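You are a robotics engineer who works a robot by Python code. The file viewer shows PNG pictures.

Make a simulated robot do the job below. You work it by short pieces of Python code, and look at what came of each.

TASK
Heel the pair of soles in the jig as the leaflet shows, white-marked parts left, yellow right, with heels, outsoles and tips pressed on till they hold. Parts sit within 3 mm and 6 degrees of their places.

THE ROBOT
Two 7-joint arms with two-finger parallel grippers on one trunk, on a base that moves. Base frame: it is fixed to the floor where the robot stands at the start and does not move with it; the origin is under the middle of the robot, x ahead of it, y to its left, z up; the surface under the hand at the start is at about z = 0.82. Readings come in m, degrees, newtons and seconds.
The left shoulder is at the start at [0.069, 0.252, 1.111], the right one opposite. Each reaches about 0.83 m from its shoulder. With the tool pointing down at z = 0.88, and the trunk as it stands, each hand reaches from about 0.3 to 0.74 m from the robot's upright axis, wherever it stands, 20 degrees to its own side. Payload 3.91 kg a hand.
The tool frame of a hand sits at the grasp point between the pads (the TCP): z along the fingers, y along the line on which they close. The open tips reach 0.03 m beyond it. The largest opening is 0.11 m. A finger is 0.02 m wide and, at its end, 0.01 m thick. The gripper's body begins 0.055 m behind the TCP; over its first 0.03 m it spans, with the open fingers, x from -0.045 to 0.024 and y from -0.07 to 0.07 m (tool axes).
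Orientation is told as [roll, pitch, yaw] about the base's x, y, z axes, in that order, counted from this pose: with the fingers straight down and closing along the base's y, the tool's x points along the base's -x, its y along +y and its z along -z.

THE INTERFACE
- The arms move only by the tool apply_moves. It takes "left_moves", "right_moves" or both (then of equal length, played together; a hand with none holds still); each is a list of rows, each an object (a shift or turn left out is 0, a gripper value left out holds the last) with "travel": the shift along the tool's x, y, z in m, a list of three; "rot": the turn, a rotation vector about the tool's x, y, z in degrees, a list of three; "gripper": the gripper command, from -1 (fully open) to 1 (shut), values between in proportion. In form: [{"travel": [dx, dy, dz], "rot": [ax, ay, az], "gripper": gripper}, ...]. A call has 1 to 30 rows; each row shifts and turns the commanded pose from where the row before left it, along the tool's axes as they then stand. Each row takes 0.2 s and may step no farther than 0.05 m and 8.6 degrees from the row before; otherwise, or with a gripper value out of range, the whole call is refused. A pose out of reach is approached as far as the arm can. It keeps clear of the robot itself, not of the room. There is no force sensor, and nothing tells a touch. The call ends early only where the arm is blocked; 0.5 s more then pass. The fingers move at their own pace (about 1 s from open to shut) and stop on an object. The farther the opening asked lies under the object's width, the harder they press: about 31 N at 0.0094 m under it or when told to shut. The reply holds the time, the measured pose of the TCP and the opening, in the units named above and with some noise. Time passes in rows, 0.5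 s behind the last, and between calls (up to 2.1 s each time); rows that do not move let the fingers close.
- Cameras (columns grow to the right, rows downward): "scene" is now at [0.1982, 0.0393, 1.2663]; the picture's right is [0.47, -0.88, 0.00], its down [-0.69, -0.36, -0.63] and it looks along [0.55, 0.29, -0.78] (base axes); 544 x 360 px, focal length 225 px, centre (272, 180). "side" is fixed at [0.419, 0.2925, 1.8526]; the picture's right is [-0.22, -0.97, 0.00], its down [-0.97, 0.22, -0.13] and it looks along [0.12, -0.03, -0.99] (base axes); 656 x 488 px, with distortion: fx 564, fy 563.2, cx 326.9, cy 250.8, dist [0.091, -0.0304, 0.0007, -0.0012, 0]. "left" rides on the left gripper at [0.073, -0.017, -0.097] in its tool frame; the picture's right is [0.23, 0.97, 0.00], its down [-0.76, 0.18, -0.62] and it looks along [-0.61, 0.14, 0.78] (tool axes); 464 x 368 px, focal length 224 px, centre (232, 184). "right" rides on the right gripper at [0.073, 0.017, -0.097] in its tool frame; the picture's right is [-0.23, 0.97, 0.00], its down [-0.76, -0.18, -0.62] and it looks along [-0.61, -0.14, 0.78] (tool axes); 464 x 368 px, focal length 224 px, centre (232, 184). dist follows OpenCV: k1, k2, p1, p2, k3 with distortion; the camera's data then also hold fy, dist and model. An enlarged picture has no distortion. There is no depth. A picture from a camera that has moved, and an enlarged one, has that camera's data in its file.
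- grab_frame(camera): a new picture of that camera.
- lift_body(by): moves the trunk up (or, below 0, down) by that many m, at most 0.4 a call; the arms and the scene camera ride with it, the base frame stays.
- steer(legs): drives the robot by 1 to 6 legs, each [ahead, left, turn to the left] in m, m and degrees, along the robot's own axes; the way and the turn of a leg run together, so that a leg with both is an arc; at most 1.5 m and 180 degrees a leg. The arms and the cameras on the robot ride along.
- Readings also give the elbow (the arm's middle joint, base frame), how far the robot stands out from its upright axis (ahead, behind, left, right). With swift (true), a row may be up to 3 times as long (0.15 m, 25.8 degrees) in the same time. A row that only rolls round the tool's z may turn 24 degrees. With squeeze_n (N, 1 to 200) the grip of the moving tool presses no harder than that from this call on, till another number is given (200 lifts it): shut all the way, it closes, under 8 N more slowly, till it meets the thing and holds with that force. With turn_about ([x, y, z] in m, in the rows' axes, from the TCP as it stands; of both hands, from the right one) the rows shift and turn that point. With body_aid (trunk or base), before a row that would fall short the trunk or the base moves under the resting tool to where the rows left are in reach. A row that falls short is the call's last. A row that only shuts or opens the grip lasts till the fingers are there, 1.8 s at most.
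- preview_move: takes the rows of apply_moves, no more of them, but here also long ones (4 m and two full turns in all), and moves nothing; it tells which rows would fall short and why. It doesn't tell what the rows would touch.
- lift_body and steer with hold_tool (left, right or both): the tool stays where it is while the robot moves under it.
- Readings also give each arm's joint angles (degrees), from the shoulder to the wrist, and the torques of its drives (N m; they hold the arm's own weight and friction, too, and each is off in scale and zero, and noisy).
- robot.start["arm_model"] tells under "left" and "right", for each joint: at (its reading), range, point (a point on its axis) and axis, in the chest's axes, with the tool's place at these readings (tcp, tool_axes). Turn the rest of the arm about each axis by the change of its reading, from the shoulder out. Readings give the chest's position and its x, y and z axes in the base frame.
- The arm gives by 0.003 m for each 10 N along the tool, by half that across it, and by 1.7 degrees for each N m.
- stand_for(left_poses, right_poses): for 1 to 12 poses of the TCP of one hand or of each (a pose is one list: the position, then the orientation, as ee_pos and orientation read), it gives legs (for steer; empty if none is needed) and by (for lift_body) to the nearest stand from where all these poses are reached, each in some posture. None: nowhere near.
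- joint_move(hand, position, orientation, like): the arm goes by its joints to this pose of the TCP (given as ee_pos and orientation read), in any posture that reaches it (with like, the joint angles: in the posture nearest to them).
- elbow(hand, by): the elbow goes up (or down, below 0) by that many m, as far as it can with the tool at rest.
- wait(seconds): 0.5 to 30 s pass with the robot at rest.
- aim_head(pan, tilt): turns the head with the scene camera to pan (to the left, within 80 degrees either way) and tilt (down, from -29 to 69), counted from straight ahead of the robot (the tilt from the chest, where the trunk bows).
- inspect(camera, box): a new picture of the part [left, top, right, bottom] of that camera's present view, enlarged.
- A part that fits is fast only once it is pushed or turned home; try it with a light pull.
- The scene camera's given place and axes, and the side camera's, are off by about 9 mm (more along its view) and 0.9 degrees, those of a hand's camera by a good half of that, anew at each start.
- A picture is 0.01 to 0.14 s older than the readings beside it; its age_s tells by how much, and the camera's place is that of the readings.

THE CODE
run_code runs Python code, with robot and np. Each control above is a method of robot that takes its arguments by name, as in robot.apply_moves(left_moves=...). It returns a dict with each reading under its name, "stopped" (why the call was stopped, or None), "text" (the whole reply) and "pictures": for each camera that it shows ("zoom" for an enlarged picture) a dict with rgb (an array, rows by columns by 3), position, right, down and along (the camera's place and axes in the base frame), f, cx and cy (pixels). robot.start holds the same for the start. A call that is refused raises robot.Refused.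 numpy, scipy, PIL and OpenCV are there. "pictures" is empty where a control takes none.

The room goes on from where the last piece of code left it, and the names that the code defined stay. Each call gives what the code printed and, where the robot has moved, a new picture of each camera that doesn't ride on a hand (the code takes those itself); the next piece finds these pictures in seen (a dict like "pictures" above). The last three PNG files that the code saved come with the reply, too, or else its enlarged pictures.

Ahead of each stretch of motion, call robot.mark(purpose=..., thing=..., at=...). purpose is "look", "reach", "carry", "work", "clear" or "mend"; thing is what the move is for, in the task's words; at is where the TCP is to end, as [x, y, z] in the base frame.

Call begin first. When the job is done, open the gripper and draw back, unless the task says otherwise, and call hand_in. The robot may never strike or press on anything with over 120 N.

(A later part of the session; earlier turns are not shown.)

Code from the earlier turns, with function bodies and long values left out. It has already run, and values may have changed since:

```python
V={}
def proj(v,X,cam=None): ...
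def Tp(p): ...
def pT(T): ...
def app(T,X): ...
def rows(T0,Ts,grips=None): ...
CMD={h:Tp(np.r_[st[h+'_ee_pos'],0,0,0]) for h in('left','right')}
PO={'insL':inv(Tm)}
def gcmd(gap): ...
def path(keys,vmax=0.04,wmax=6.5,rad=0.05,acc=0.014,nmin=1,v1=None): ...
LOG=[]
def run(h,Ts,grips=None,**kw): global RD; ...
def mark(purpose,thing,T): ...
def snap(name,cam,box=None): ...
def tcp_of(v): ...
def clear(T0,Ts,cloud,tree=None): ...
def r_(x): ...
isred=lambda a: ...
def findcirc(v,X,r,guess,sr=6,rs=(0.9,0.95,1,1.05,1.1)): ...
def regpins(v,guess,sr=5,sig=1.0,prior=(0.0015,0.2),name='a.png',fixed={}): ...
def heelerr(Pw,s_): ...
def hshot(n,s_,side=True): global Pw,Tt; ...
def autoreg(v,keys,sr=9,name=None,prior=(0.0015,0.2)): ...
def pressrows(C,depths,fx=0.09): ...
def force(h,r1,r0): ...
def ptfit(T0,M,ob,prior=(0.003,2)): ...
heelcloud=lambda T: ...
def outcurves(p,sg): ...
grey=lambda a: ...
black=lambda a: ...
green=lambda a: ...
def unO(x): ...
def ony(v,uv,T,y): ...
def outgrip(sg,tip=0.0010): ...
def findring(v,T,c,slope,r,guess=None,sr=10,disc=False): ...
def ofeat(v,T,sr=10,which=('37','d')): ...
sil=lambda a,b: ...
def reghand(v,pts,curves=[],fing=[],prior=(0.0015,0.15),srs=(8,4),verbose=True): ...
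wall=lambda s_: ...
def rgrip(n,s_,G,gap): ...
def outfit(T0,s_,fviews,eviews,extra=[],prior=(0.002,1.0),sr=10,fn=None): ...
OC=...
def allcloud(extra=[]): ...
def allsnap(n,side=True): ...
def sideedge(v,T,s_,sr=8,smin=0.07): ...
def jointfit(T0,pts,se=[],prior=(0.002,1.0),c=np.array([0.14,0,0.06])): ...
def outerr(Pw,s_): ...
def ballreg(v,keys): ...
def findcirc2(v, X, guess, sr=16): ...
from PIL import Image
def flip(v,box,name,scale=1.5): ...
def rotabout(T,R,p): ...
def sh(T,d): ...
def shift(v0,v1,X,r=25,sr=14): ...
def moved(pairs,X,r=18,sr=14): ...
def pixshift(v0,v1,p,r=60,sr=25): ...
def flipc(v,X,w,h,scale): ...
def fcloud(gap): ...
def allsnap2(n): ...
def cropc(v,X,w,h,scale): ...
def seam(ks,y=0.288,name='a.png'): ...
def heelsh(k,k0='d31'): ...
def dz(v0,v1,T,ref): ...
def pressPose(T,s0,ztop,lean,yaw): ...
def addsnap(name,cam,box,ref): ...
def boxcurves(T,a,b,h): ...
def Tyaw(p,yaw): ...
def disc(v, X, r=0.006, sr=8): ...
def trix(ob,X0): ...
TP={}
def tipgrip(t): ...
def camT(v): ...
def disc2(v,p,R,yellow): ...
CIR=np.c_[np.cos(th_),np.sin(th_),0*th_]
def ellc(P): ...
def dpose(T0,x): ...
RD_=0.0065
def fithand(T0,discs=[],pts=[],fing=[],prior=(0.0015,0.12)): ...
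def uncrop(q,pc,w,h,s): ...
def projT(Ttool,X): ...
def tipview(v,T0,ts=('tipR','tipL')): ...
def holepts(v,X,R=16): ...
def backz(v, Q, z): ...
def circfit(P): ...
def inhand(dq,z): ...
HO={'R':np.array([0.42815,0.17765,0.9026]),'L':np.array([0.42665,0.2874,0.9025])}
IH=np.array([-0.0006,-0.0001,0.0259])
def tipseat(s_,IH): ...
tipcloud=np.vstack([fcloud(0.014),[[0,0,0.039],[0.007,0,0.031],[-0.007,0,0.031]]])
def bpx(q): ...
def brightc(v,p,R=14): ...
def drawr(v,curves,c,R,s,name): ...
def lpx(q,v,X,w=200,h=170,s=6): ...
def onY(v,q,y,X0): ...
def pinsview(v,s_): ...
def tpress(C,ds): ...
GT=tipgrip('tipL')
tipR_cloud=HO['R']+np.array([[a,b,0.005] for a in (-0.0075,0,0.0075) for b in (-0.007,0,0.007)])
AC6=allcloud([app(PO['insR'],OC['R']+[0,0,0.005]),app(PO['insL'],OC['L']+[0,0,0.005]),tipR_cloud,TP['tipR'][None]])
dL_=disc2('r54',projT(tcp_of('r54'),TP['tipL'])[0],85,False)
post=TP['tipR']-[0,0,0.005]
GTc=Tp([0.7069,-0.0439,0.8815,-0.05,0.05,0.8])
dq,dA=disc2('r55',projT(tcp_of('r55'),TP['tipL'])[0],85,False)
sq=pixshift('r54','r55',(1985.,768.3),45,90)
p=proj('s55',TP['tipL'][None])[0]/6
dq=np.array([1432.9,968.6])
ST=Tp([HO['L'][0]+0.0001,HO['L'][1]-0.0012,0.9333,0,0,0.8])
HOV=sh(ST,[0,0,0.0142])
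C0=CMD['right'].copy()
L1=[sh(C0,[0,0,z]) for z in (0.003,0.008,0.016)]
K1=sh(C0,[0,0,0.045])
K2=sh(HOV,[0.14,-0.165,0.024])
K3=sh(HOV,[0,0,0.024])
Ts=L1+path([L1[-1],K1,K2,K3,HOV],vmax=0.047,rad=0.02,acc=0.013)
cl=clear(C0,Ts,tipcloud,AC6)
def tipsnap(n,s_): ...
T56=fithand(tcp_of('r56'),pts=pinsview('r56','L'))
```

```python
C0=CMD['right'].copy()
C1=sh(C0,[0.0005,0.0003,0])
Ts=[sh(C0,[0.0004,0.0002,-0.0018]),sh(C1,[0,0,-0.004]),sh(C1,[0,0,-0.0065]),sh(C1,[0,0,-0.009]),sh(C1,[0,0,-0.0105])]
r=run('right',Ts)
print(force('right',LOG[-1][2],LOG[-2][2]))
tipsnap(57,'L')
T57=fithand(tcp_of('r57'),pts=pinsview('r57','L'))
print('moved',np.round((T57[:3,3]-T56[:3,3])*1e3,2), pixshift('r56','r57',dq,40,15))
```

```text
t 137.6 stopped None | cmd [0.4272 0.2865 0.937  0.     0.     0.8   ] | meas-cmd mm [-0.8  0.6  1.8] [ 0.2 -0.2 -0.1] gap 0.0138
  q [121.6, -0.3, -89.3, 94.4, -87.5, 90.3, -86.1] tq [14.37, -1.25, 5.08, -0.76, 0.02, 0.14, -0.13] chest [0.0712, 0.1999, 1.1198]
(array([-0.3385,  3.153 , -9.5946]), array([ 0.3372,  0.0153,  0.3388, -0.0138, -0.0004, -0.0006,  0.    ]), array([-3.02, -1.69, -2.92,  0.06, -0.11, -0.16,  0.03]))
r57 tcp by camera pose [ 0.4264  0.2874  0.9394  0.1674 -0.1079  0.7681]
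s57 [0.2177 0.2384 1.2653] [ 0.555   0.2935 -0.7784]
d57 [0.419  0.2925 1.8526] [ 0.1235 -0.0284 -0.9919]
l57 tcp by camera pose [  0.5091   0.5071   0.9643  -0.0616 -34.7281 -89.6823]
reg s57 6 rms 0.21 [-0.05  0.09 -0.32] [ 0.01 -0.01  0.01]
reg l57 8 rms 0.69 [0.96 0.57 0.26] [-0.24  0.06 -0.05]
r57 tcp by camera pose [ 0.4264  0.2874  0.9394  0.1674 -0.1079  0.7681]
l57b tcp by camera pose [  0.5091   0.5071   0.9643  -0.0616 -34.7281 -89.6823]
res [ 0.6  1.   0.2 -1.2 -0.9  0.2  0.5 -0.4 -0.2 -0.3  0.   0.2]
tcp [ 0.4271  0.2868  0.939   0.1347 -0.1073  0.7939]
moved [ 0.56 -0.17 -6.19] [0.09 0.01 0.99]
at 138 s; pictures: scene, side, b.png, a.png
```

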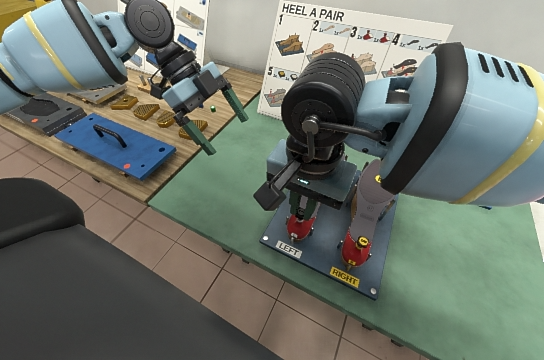

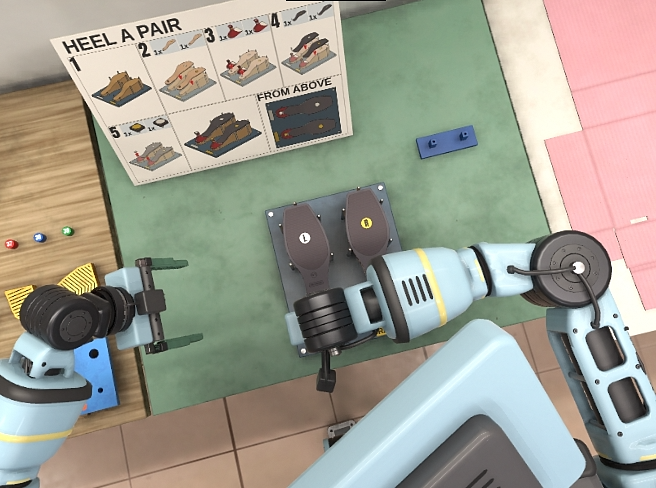

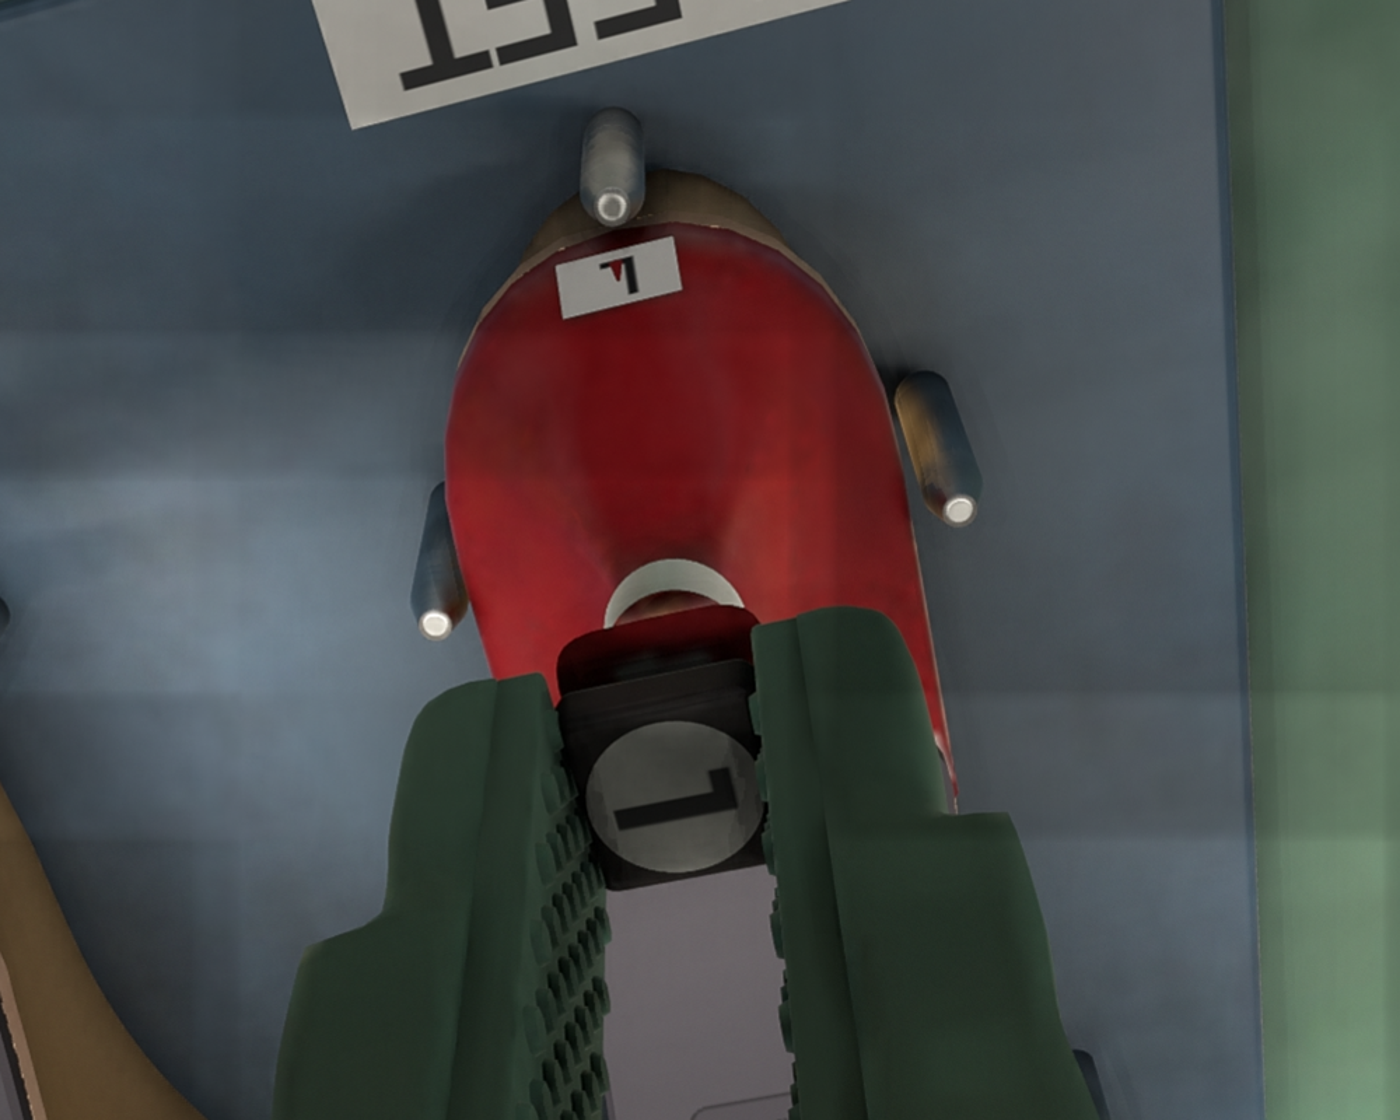

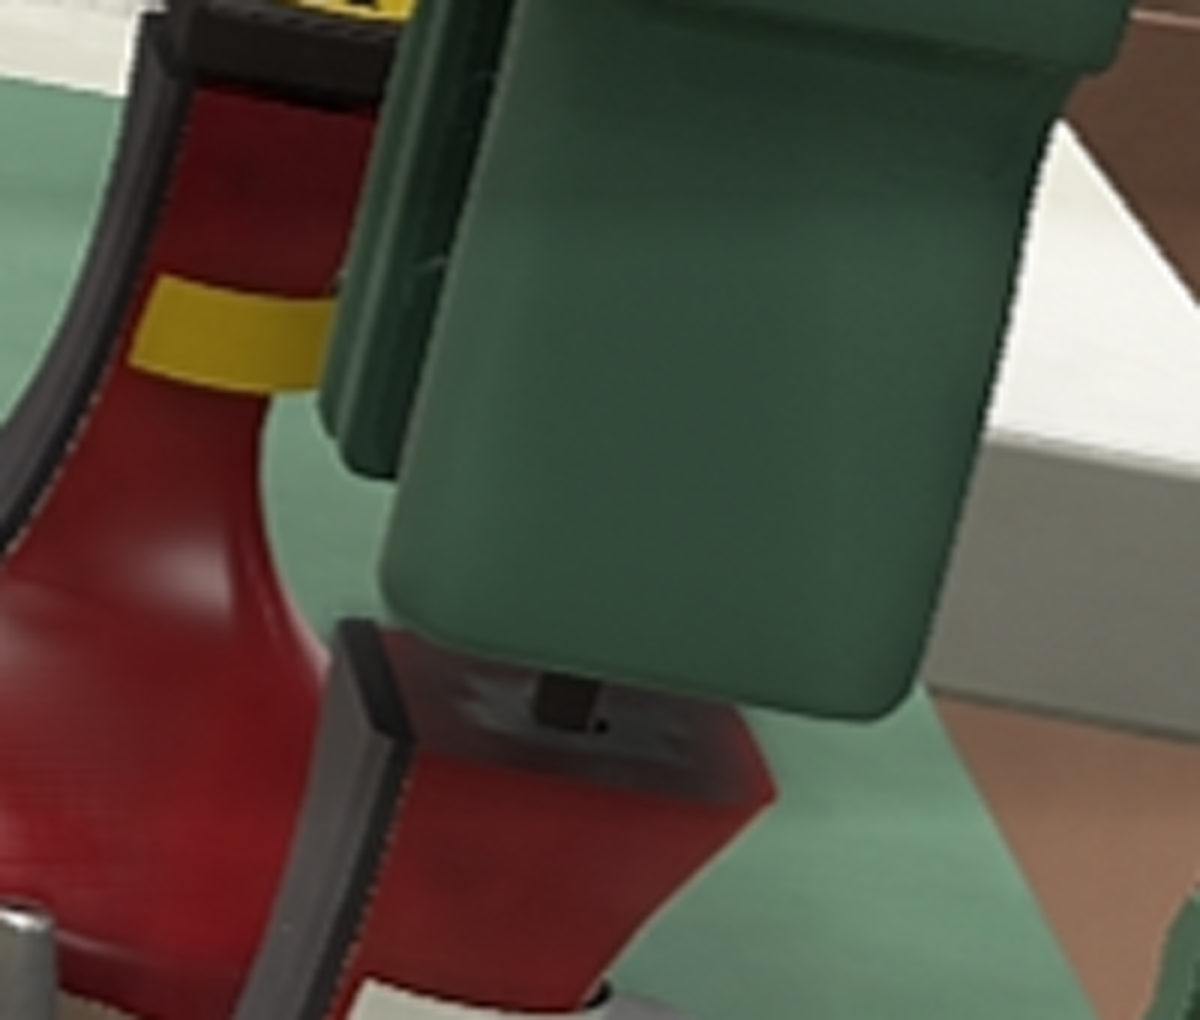

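```python
CS_tL=CMD['right'].copy(); CS_tL[2,3]=0.9335
Ts=tpress(CS_tL,[0.0,0.004,0.008,0.0115,0.014,0.014])
mark('work','white-marked tip',Ts[-1])
r=run('right',Ts)
print(force('right',LOG[-1][2],LOG[-3][2]))
tipsnap(58,'L')
T58=fithand(tcp_of('r58'),pts=pinsview('r58','L'))
print('moved',np.round((T58[:3,3]-T56[:3,3])*1e3,2), pixshift('r57','r58',dq,40,25))
```

```text
t 138.8 stopped None | cmd [0.4282 0.2872 0.9195 0.     0.     0.8   ] | meas-cmd mm [-1.3  1.  12.7] [ 0.2 -0.7 -0.1] gap 0.0138
  q [121.0, -0.3, -89.9, 94.4, -88.5, 89.8, -86.0] tq [7.55, -1.48, -1.78, -0.13, 0.02, -0.54, -0.13] chest [0.0693, 0.1979, 1.1192]
(array([ -0.4953,   3.8053, -29.898 ]), array([ 0.3389,  0.012 ,  0.339 , -0.011 , -0.0018, -0.0006,  0.    ]), array([-9.84, -1.92, -9.78,  0.69, -0.11, -0.84,  0.03]))
r58 tcp by camera pose [ 0.4261  0.2874  0.9326  0.1564 -0.4497  0.6904]
s58 [0.2163 0.2377 1.2656] [ 0.5559  0.2939 -0.7776]
d58 [0.419  0.2925 1.8526] [ 0.1235 -0.0284 -0.9919]
l58 tcp by camera pose [  0.5082   0.5065   0.9667   0.1658 -34.7997 -89.7379]
reg s58 5 rms 0.22 [-0.12  0.07 -0.29] [ 0.02 -0.01 -0.01]
reg l58 8 rms 0.71 [ 0.82  0.57 -1.07] [-0.1   0.18 -0.11]
r58 tcp by camera pose [ 0.4261  0.2874  0.9326  0.1564 -0.4497  0.6904]
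l58b tcp by camera pose [  0.5082   0.5065   0.9667   0.1658 -34.7997 -89.7379]
res [ 0.6  0.9  0.2 -1.1 -0.8  0.2  0.5 -0.2 -0.2 -0.3  0.   0.2]
tcp [ 0.4269  0.2871  0.9324  0.1262 -0.449   0.7149]
moved [  0.31   0.08 -12.87] [-0.16  0.01  1.  ]
at 139 s; pictures: scene, side, b.png, a.png
```

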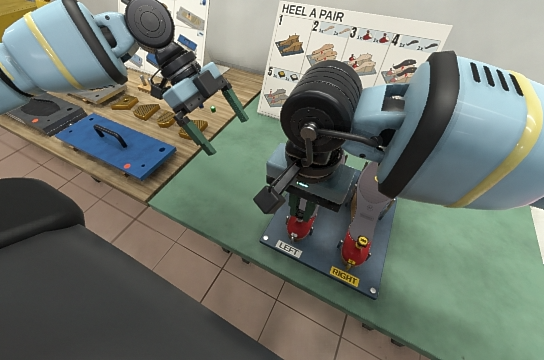

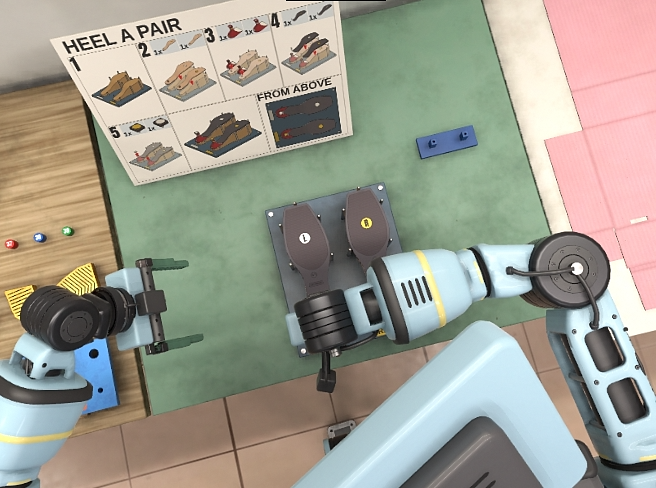

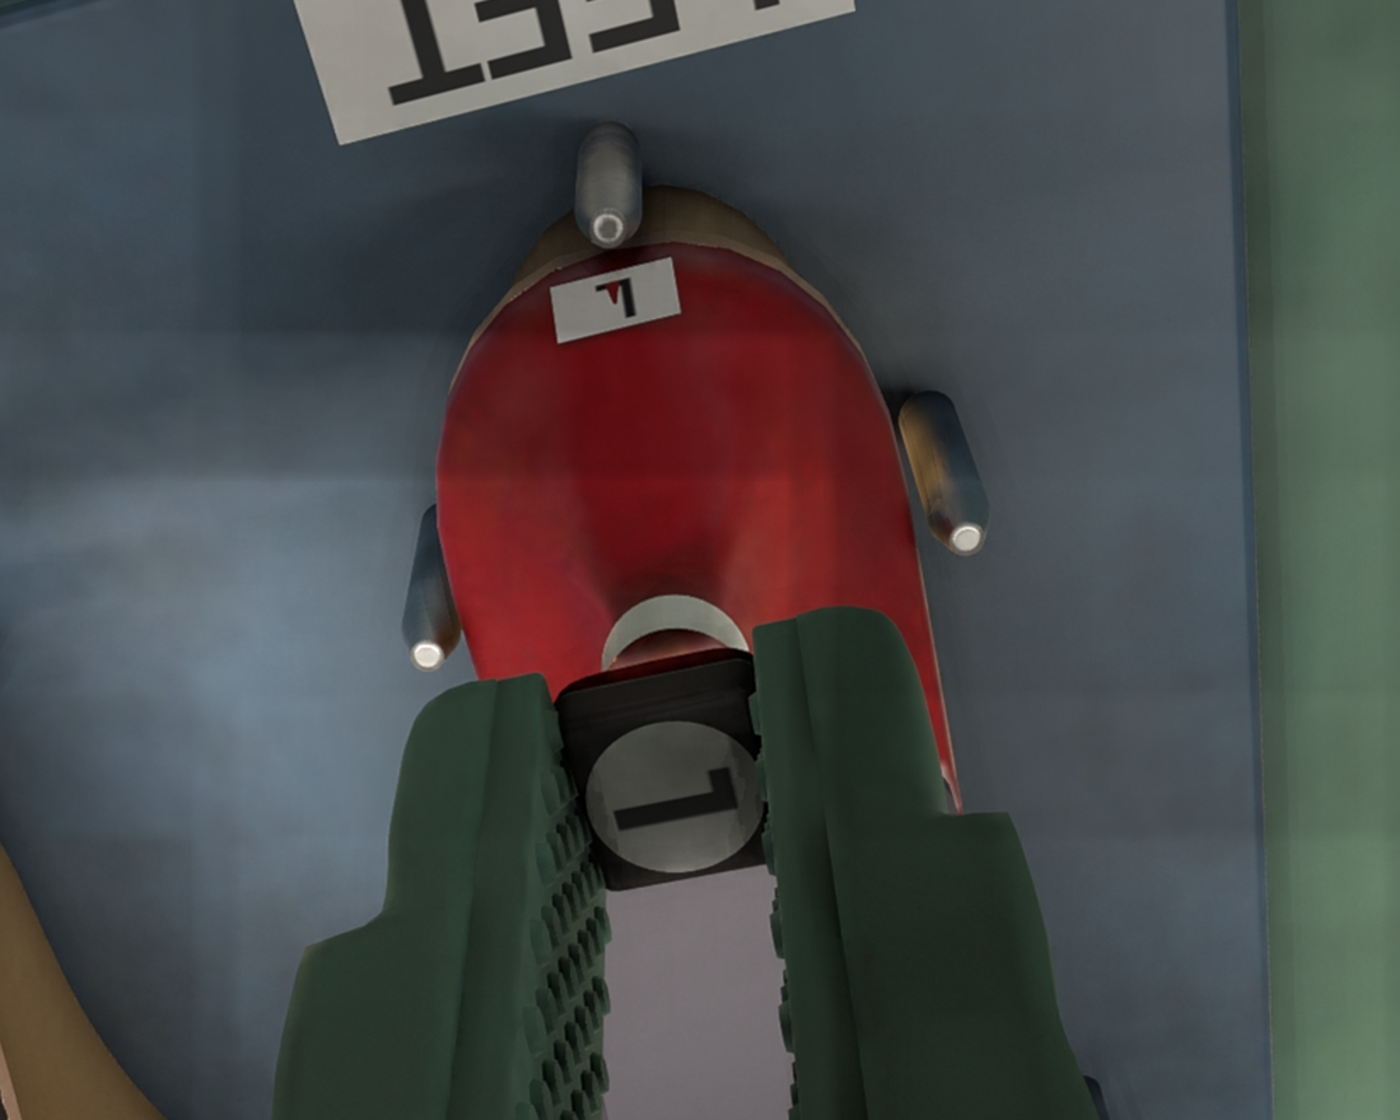

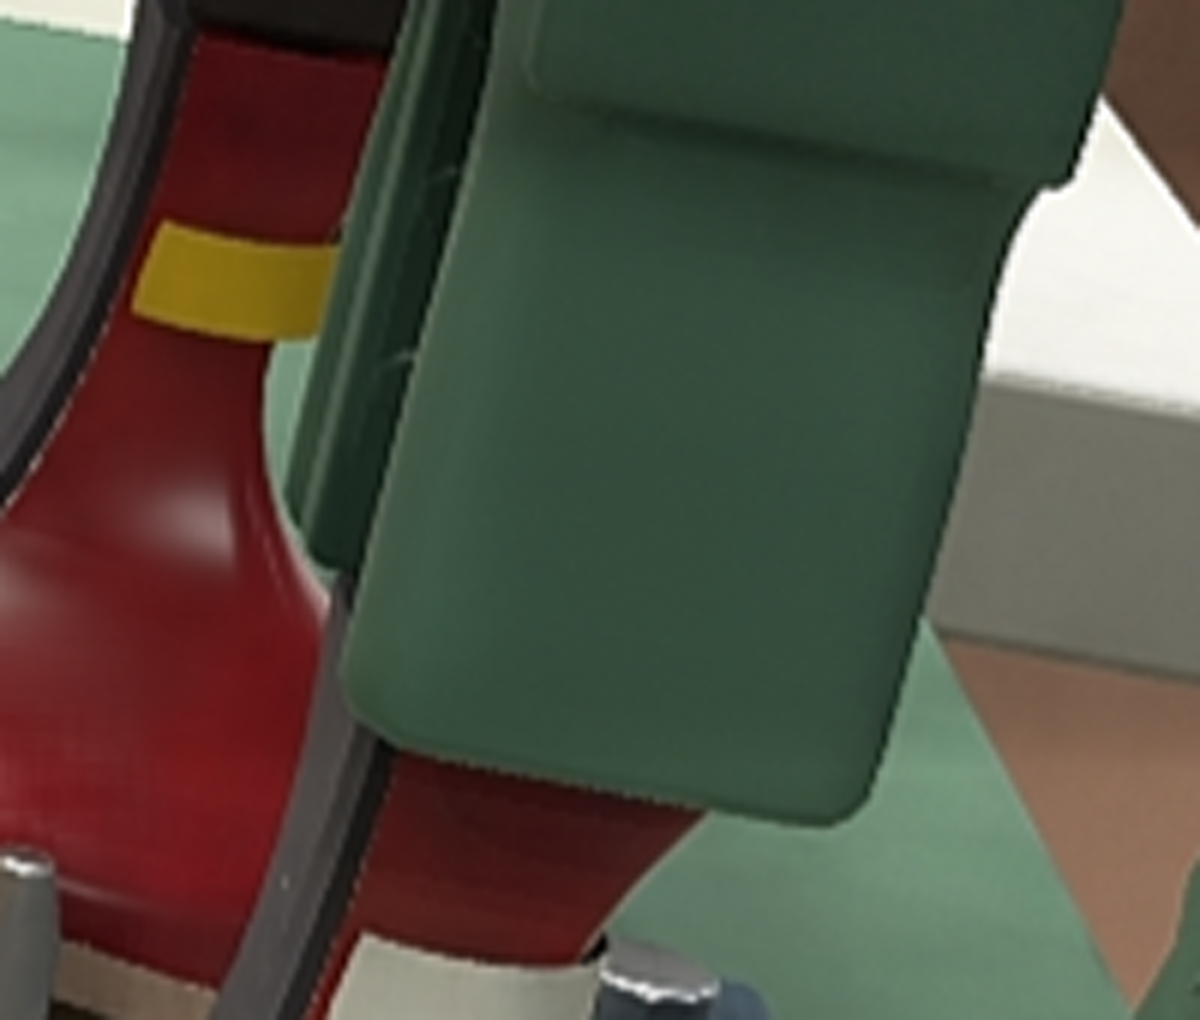

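```python
CSEAT_tL=sh(CS_tL,[0,0.0002,-0.0003])
Ts=tpress(CSEAT_tL,[0.008,0.003])+[sh(CSEAT_tL,[0,0,z]) for z in (0.001,0.0035,0.005,0.005)]
mark('work','white-marked tip',Ts[-1])
r=run('right',Ts)
tipsnap(59,'L')
T59=fithand(tcp_of('r59'),pts=pinsview('r59','L'))
print('moved',np.round((T59[:3,3]-T58[:3,3])*1e3,2), 'disc',pixshift('r58','r59',dq,40,25),'band',pixshift('r58','r59',bpx((675,612)),30,25),'label',pixshift('r58','r59',bpx((617,300)),40,25))
Image.fromarray(np.hstack([flipc(k,HO['L']+[0,0,-0.022],170,260,4) for k in ['l56b','l59b']])).save('c.png')
```

```text
t 140.1 stopped None | cmd [0.4272 0.2867 0.9382 0.     0.     0.8   ] | meas-cmd mm [-1.4 -0.1 -2. ] [ 0.   0.1 -0.2] gap 0.0138
  q [121.4, -0.4, -89.4, 94.1, -87.6, 90.4, -86.2] tq [18.22, -0.95, 8.0, -1.07, -0.1, 0.3, -0.12] chest [0.0711, 0.1998, 1.1195]
r59 tcp by camera pose [0.4268 0.2875 0.9386 0.1151 0.0633 0.6804]
s59 [0.2181 0.2385 1.2651] [ 0.5547  0.2934 -0.7786]
d59 [0.419  0.2925 1.8526] [ 0.1235 -0.0284 -0.9919]
l59 tcp by camera pose [  0.5097   0.5076   0.9654   0.1411 -34.7306 -89.7331]
reg s59 6 rms 0.20 [-0.01  0.08 -0.33] [ 0.01 -0.02  0.01]
reg l59 7 rms 0.59 [ 0.23 -0.07 -0.66] [-0.24  0.17 -0.04]
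r59 tcp by camera pose [0.4268 0.2875 0.9386 0.1151 0.0633 0.6804]
l59b tcp by camera pose [  0.5097   0.5076   0.9654   0.1411 -34.7306 -89.7331]
res [ 0.4  1.9  0.4 -2.  -0.9 -0.1  0.5 -0.5 -1.8 -0.4  0.1  0.6]
tcp [0.4276 0.2868 0.9358 0.0683 0.0737 0.7556]
moved [ 0.7  -0.32  3.47] disc [0.08 0.02 1.  ] band [ 0.69 -0.51  0.97] label [ 1.21 -2.73  0.99]
at 140 s; pictures: scene, side, b.png, a.png, c.png
```

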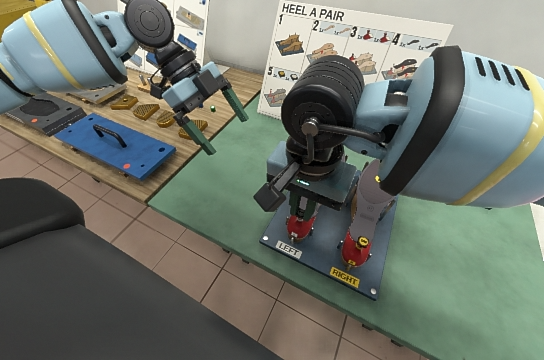

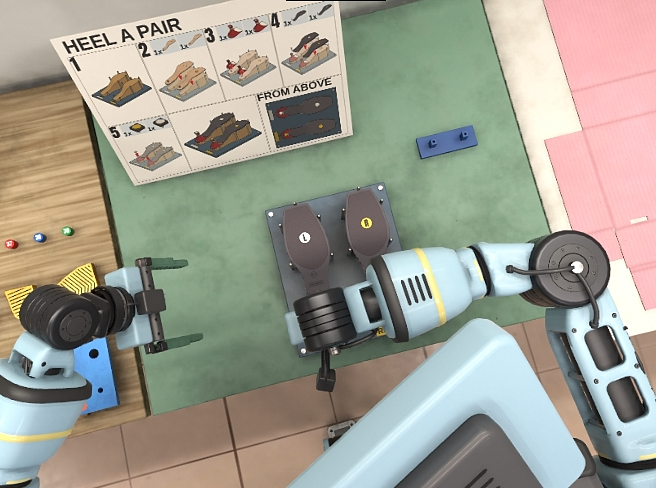

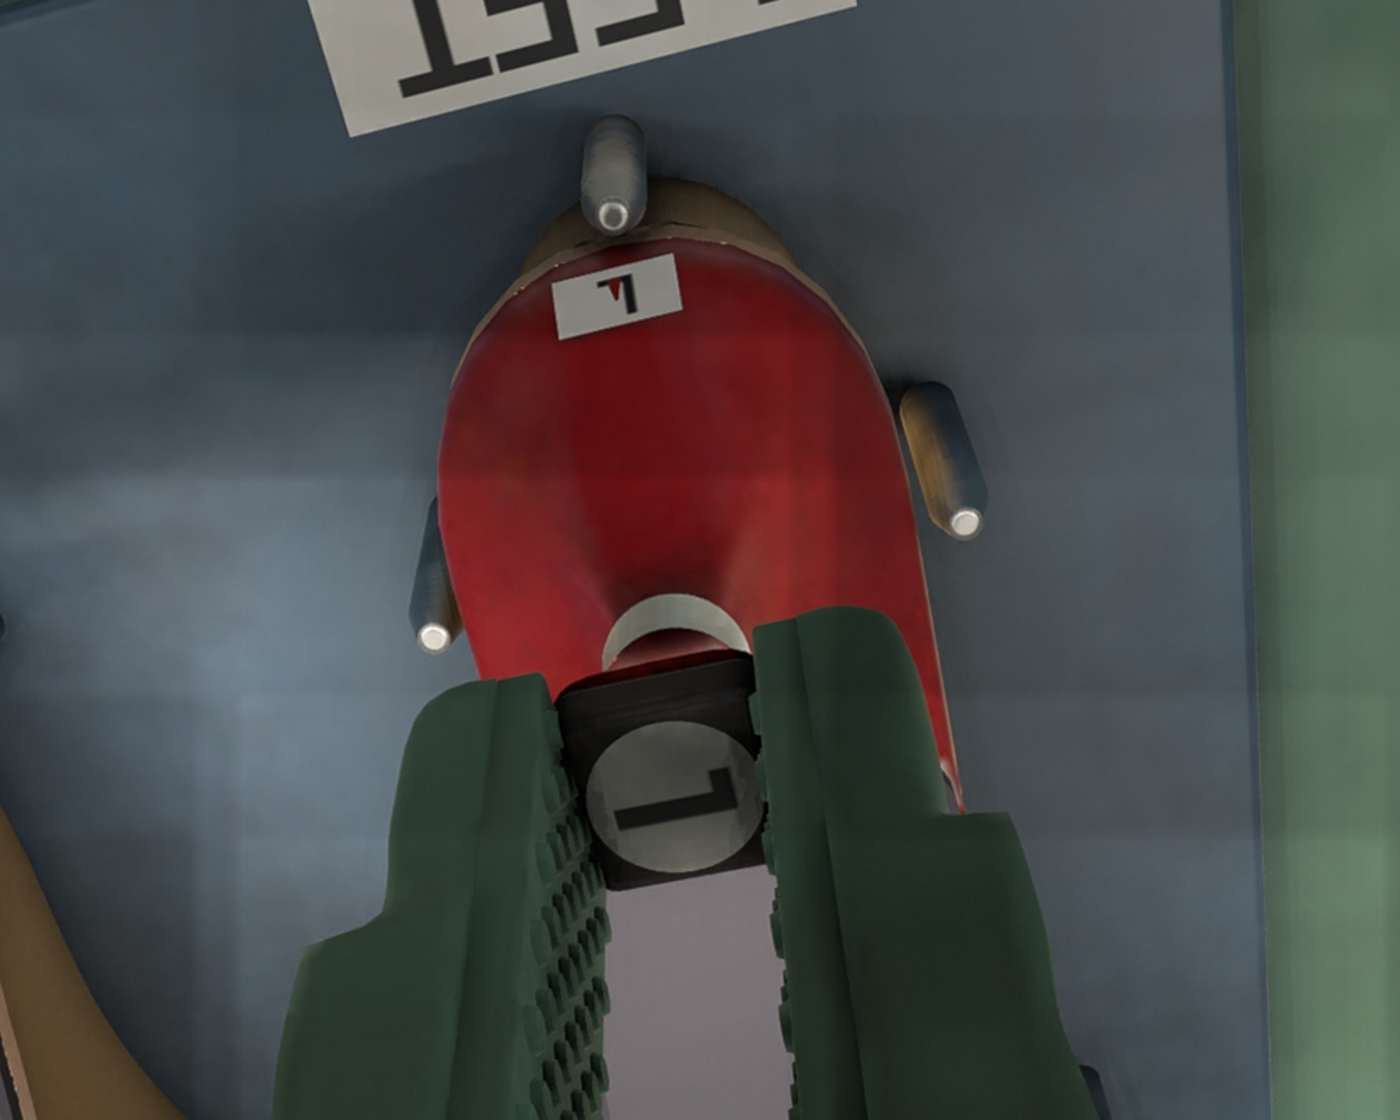

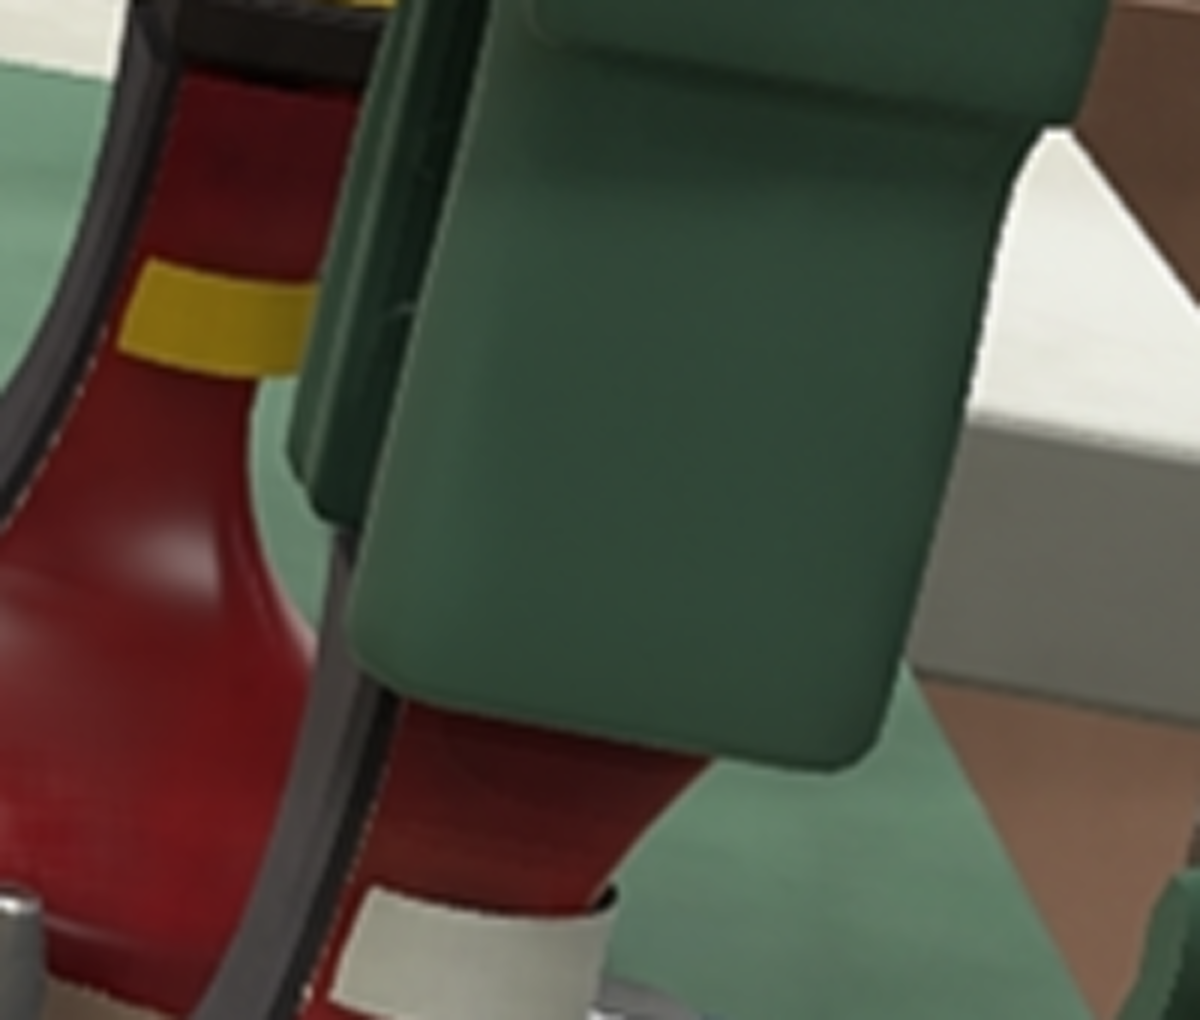

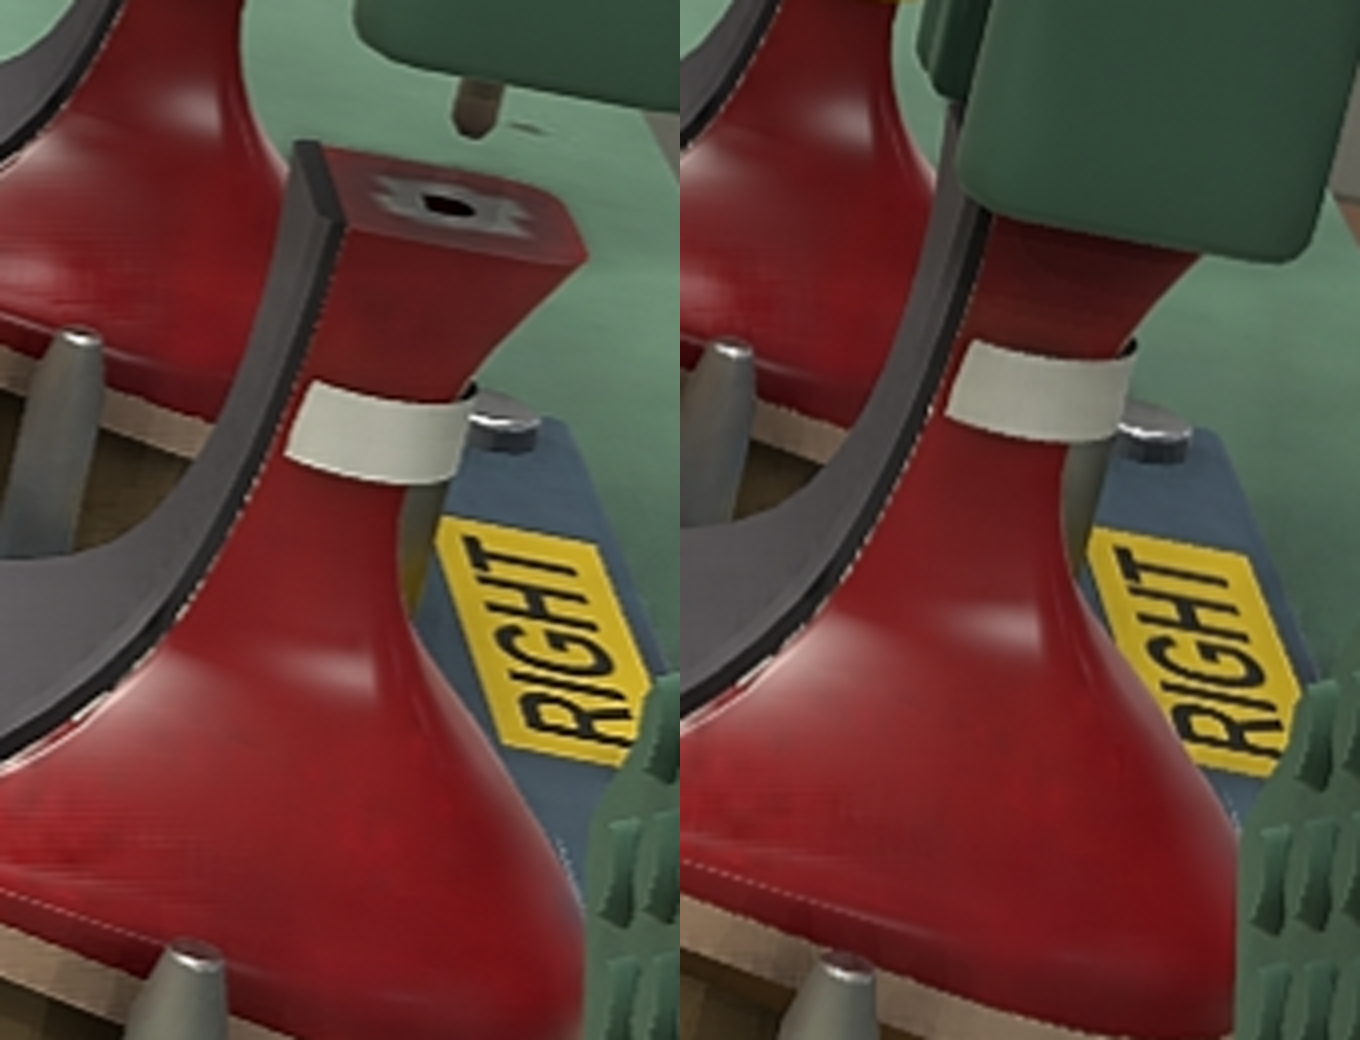

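```python
Cdown=sh(CSEAT_tL,[-0.0002,0.0002,-0.0004])
K1=sh(Cdown,[0,0,0.055])
END=Tp([0.45,0.0,1.02,0,0,0.8])
Ts=path([Cdown,K1,END],vmax=0.045,rad=0.03,acc=0.013)
AC7=allcloud([app(PO['insR'],OC['R']+[0,0,0.005]),app(PO['insL'],OC['L']+[0,0,0.005]),tipR_cloud,tipR_cloud-HO['R']+HO['L']])
cl=clear(Cdown,Ts,fcloud(0.032),AC7); print(cl, clear(Cdown,Ts,fcloud(0.11),AC7))
assert min(cl)>4
pv=robot.preview_move(right_moves=rows(CMD['right'],[Cdown]+Ts)); print(pv['text'][:200])
assert 'every row' in pv['text']
mark('work','white-marked tip',Cdown)
r=run('right',[sh(Cdown,[0,0,0.002]),Cdown])
mark('clear','white-marked tip',END)
r=run('right',[Cdown],[gcmd(0.032)])
assert r['right_finger_gap']>0.028
r=run('right',Ts,[gcmd(0.032)]+[-1.0]*(len(Ts)-1))
allsnap(60); addsnap('l60b','left',[100,110,340,270],'l60')
flip('l60b',[850,760,1850,1350],'a.png',1.55)
Image.fromarray(np.vstack([np.hstack([flipc('l60b',HO['R']+[0,0,0.0],104,78,7.5)[:585,:780],flipc('l60b',HO['L']+[0,0,0.0],130,98,6)[:585,:780]]),np.hstack([cropc('d60',HO[k],130,98,6)[:585,:780] for k in 'RL'])])).save('b.png')
Image.fromarray(V['s60']['rgb'][775:1775,1560:2580]).save('c.png')
```

```text
[  7.5   9.7  28.2  50.   56.5  61.   65.7  85.3 115.7 142.  158.5] [ 33.5  36.4  42.7  50.9  56.1  65.8  65.5  70.6  89.5 111.5 126.4]
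every row is in reach
t 140.7 stopped None | cmd [0.427  0.2869 0.9328 0.     0.     0.8   ] | meas-cmd mm [-0.5  0.8 -0. ] [ 0.2 -0.4 -0.1] gap 0.0138
  q [121.1, -0.3, -89.8, 94.5, -88.2, 90.0, -86.0] tq [16.23, -0.71, 6.88, -1.47, -0.09, 0.24, -0.21] chest [0.071, 0.1997, 1.1196]
t 141.3 stopped None | cmd [0.427  0.2869 0.9328 0.     0.     0.8   ] | meas-cmd mm [-1.3  1.8 -2.8] [ 0.2 -0.4 -0.1] gap 0.0319
  q [120.9, -0.3, -89.9, 94.5, -88.4, 89.8, -85.9] tq [16.55, 0.01, 7.7, -0.89, 0.07, 0.28, -0.12] chest [0.0712, 0.1998, 1.1195]
t 144.0 stopped None | cmd [0.45 0.   1.02 0.   0.   0.8 ] | meas-cmd mm [-1.3  1.5 -2.9] [ 0.3 -0.4 -0.1] gap 0.1098
  q [126.4, 47.6, -80.5, 119.2, -78.5, 100.2, -107.7] tq [14.92, -1.81, 6.55, -2.14, 0.04, 0.35, -0.12] chest [0.0712, 0.1998, 1.1191]
r60 tcp by camera pose [ 0.4488  0.0008  1.017   0.2142 -0.158   0.705 ]
s60 [0.2184 0.2386 1.2647] [ 0.5546  0.2934 -0.7787]
d60 [0.419  0.2925 1.8526] [ 0.1235 -0.0284 -0.9919]
l60 tcp by camera pose [  0.5098   0.5077   0.965    0.1003 -34.7385 -89.6991]
reg s60 10 rms 0.22 [-0.27  0.01 -0.21] [-0.   -0.02  0.  ]
reg l60 8 rms 0.55 [ 0.82 -0.1  -0.45] [-0.24  0.2  -0.13]
l60b tcp by camera pose [  0.5098   0.5077   0.965    0.1003 -34.7385 -89.6991]
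at 144 s; pictures: scene, side, a.png, b.png, c.png
```

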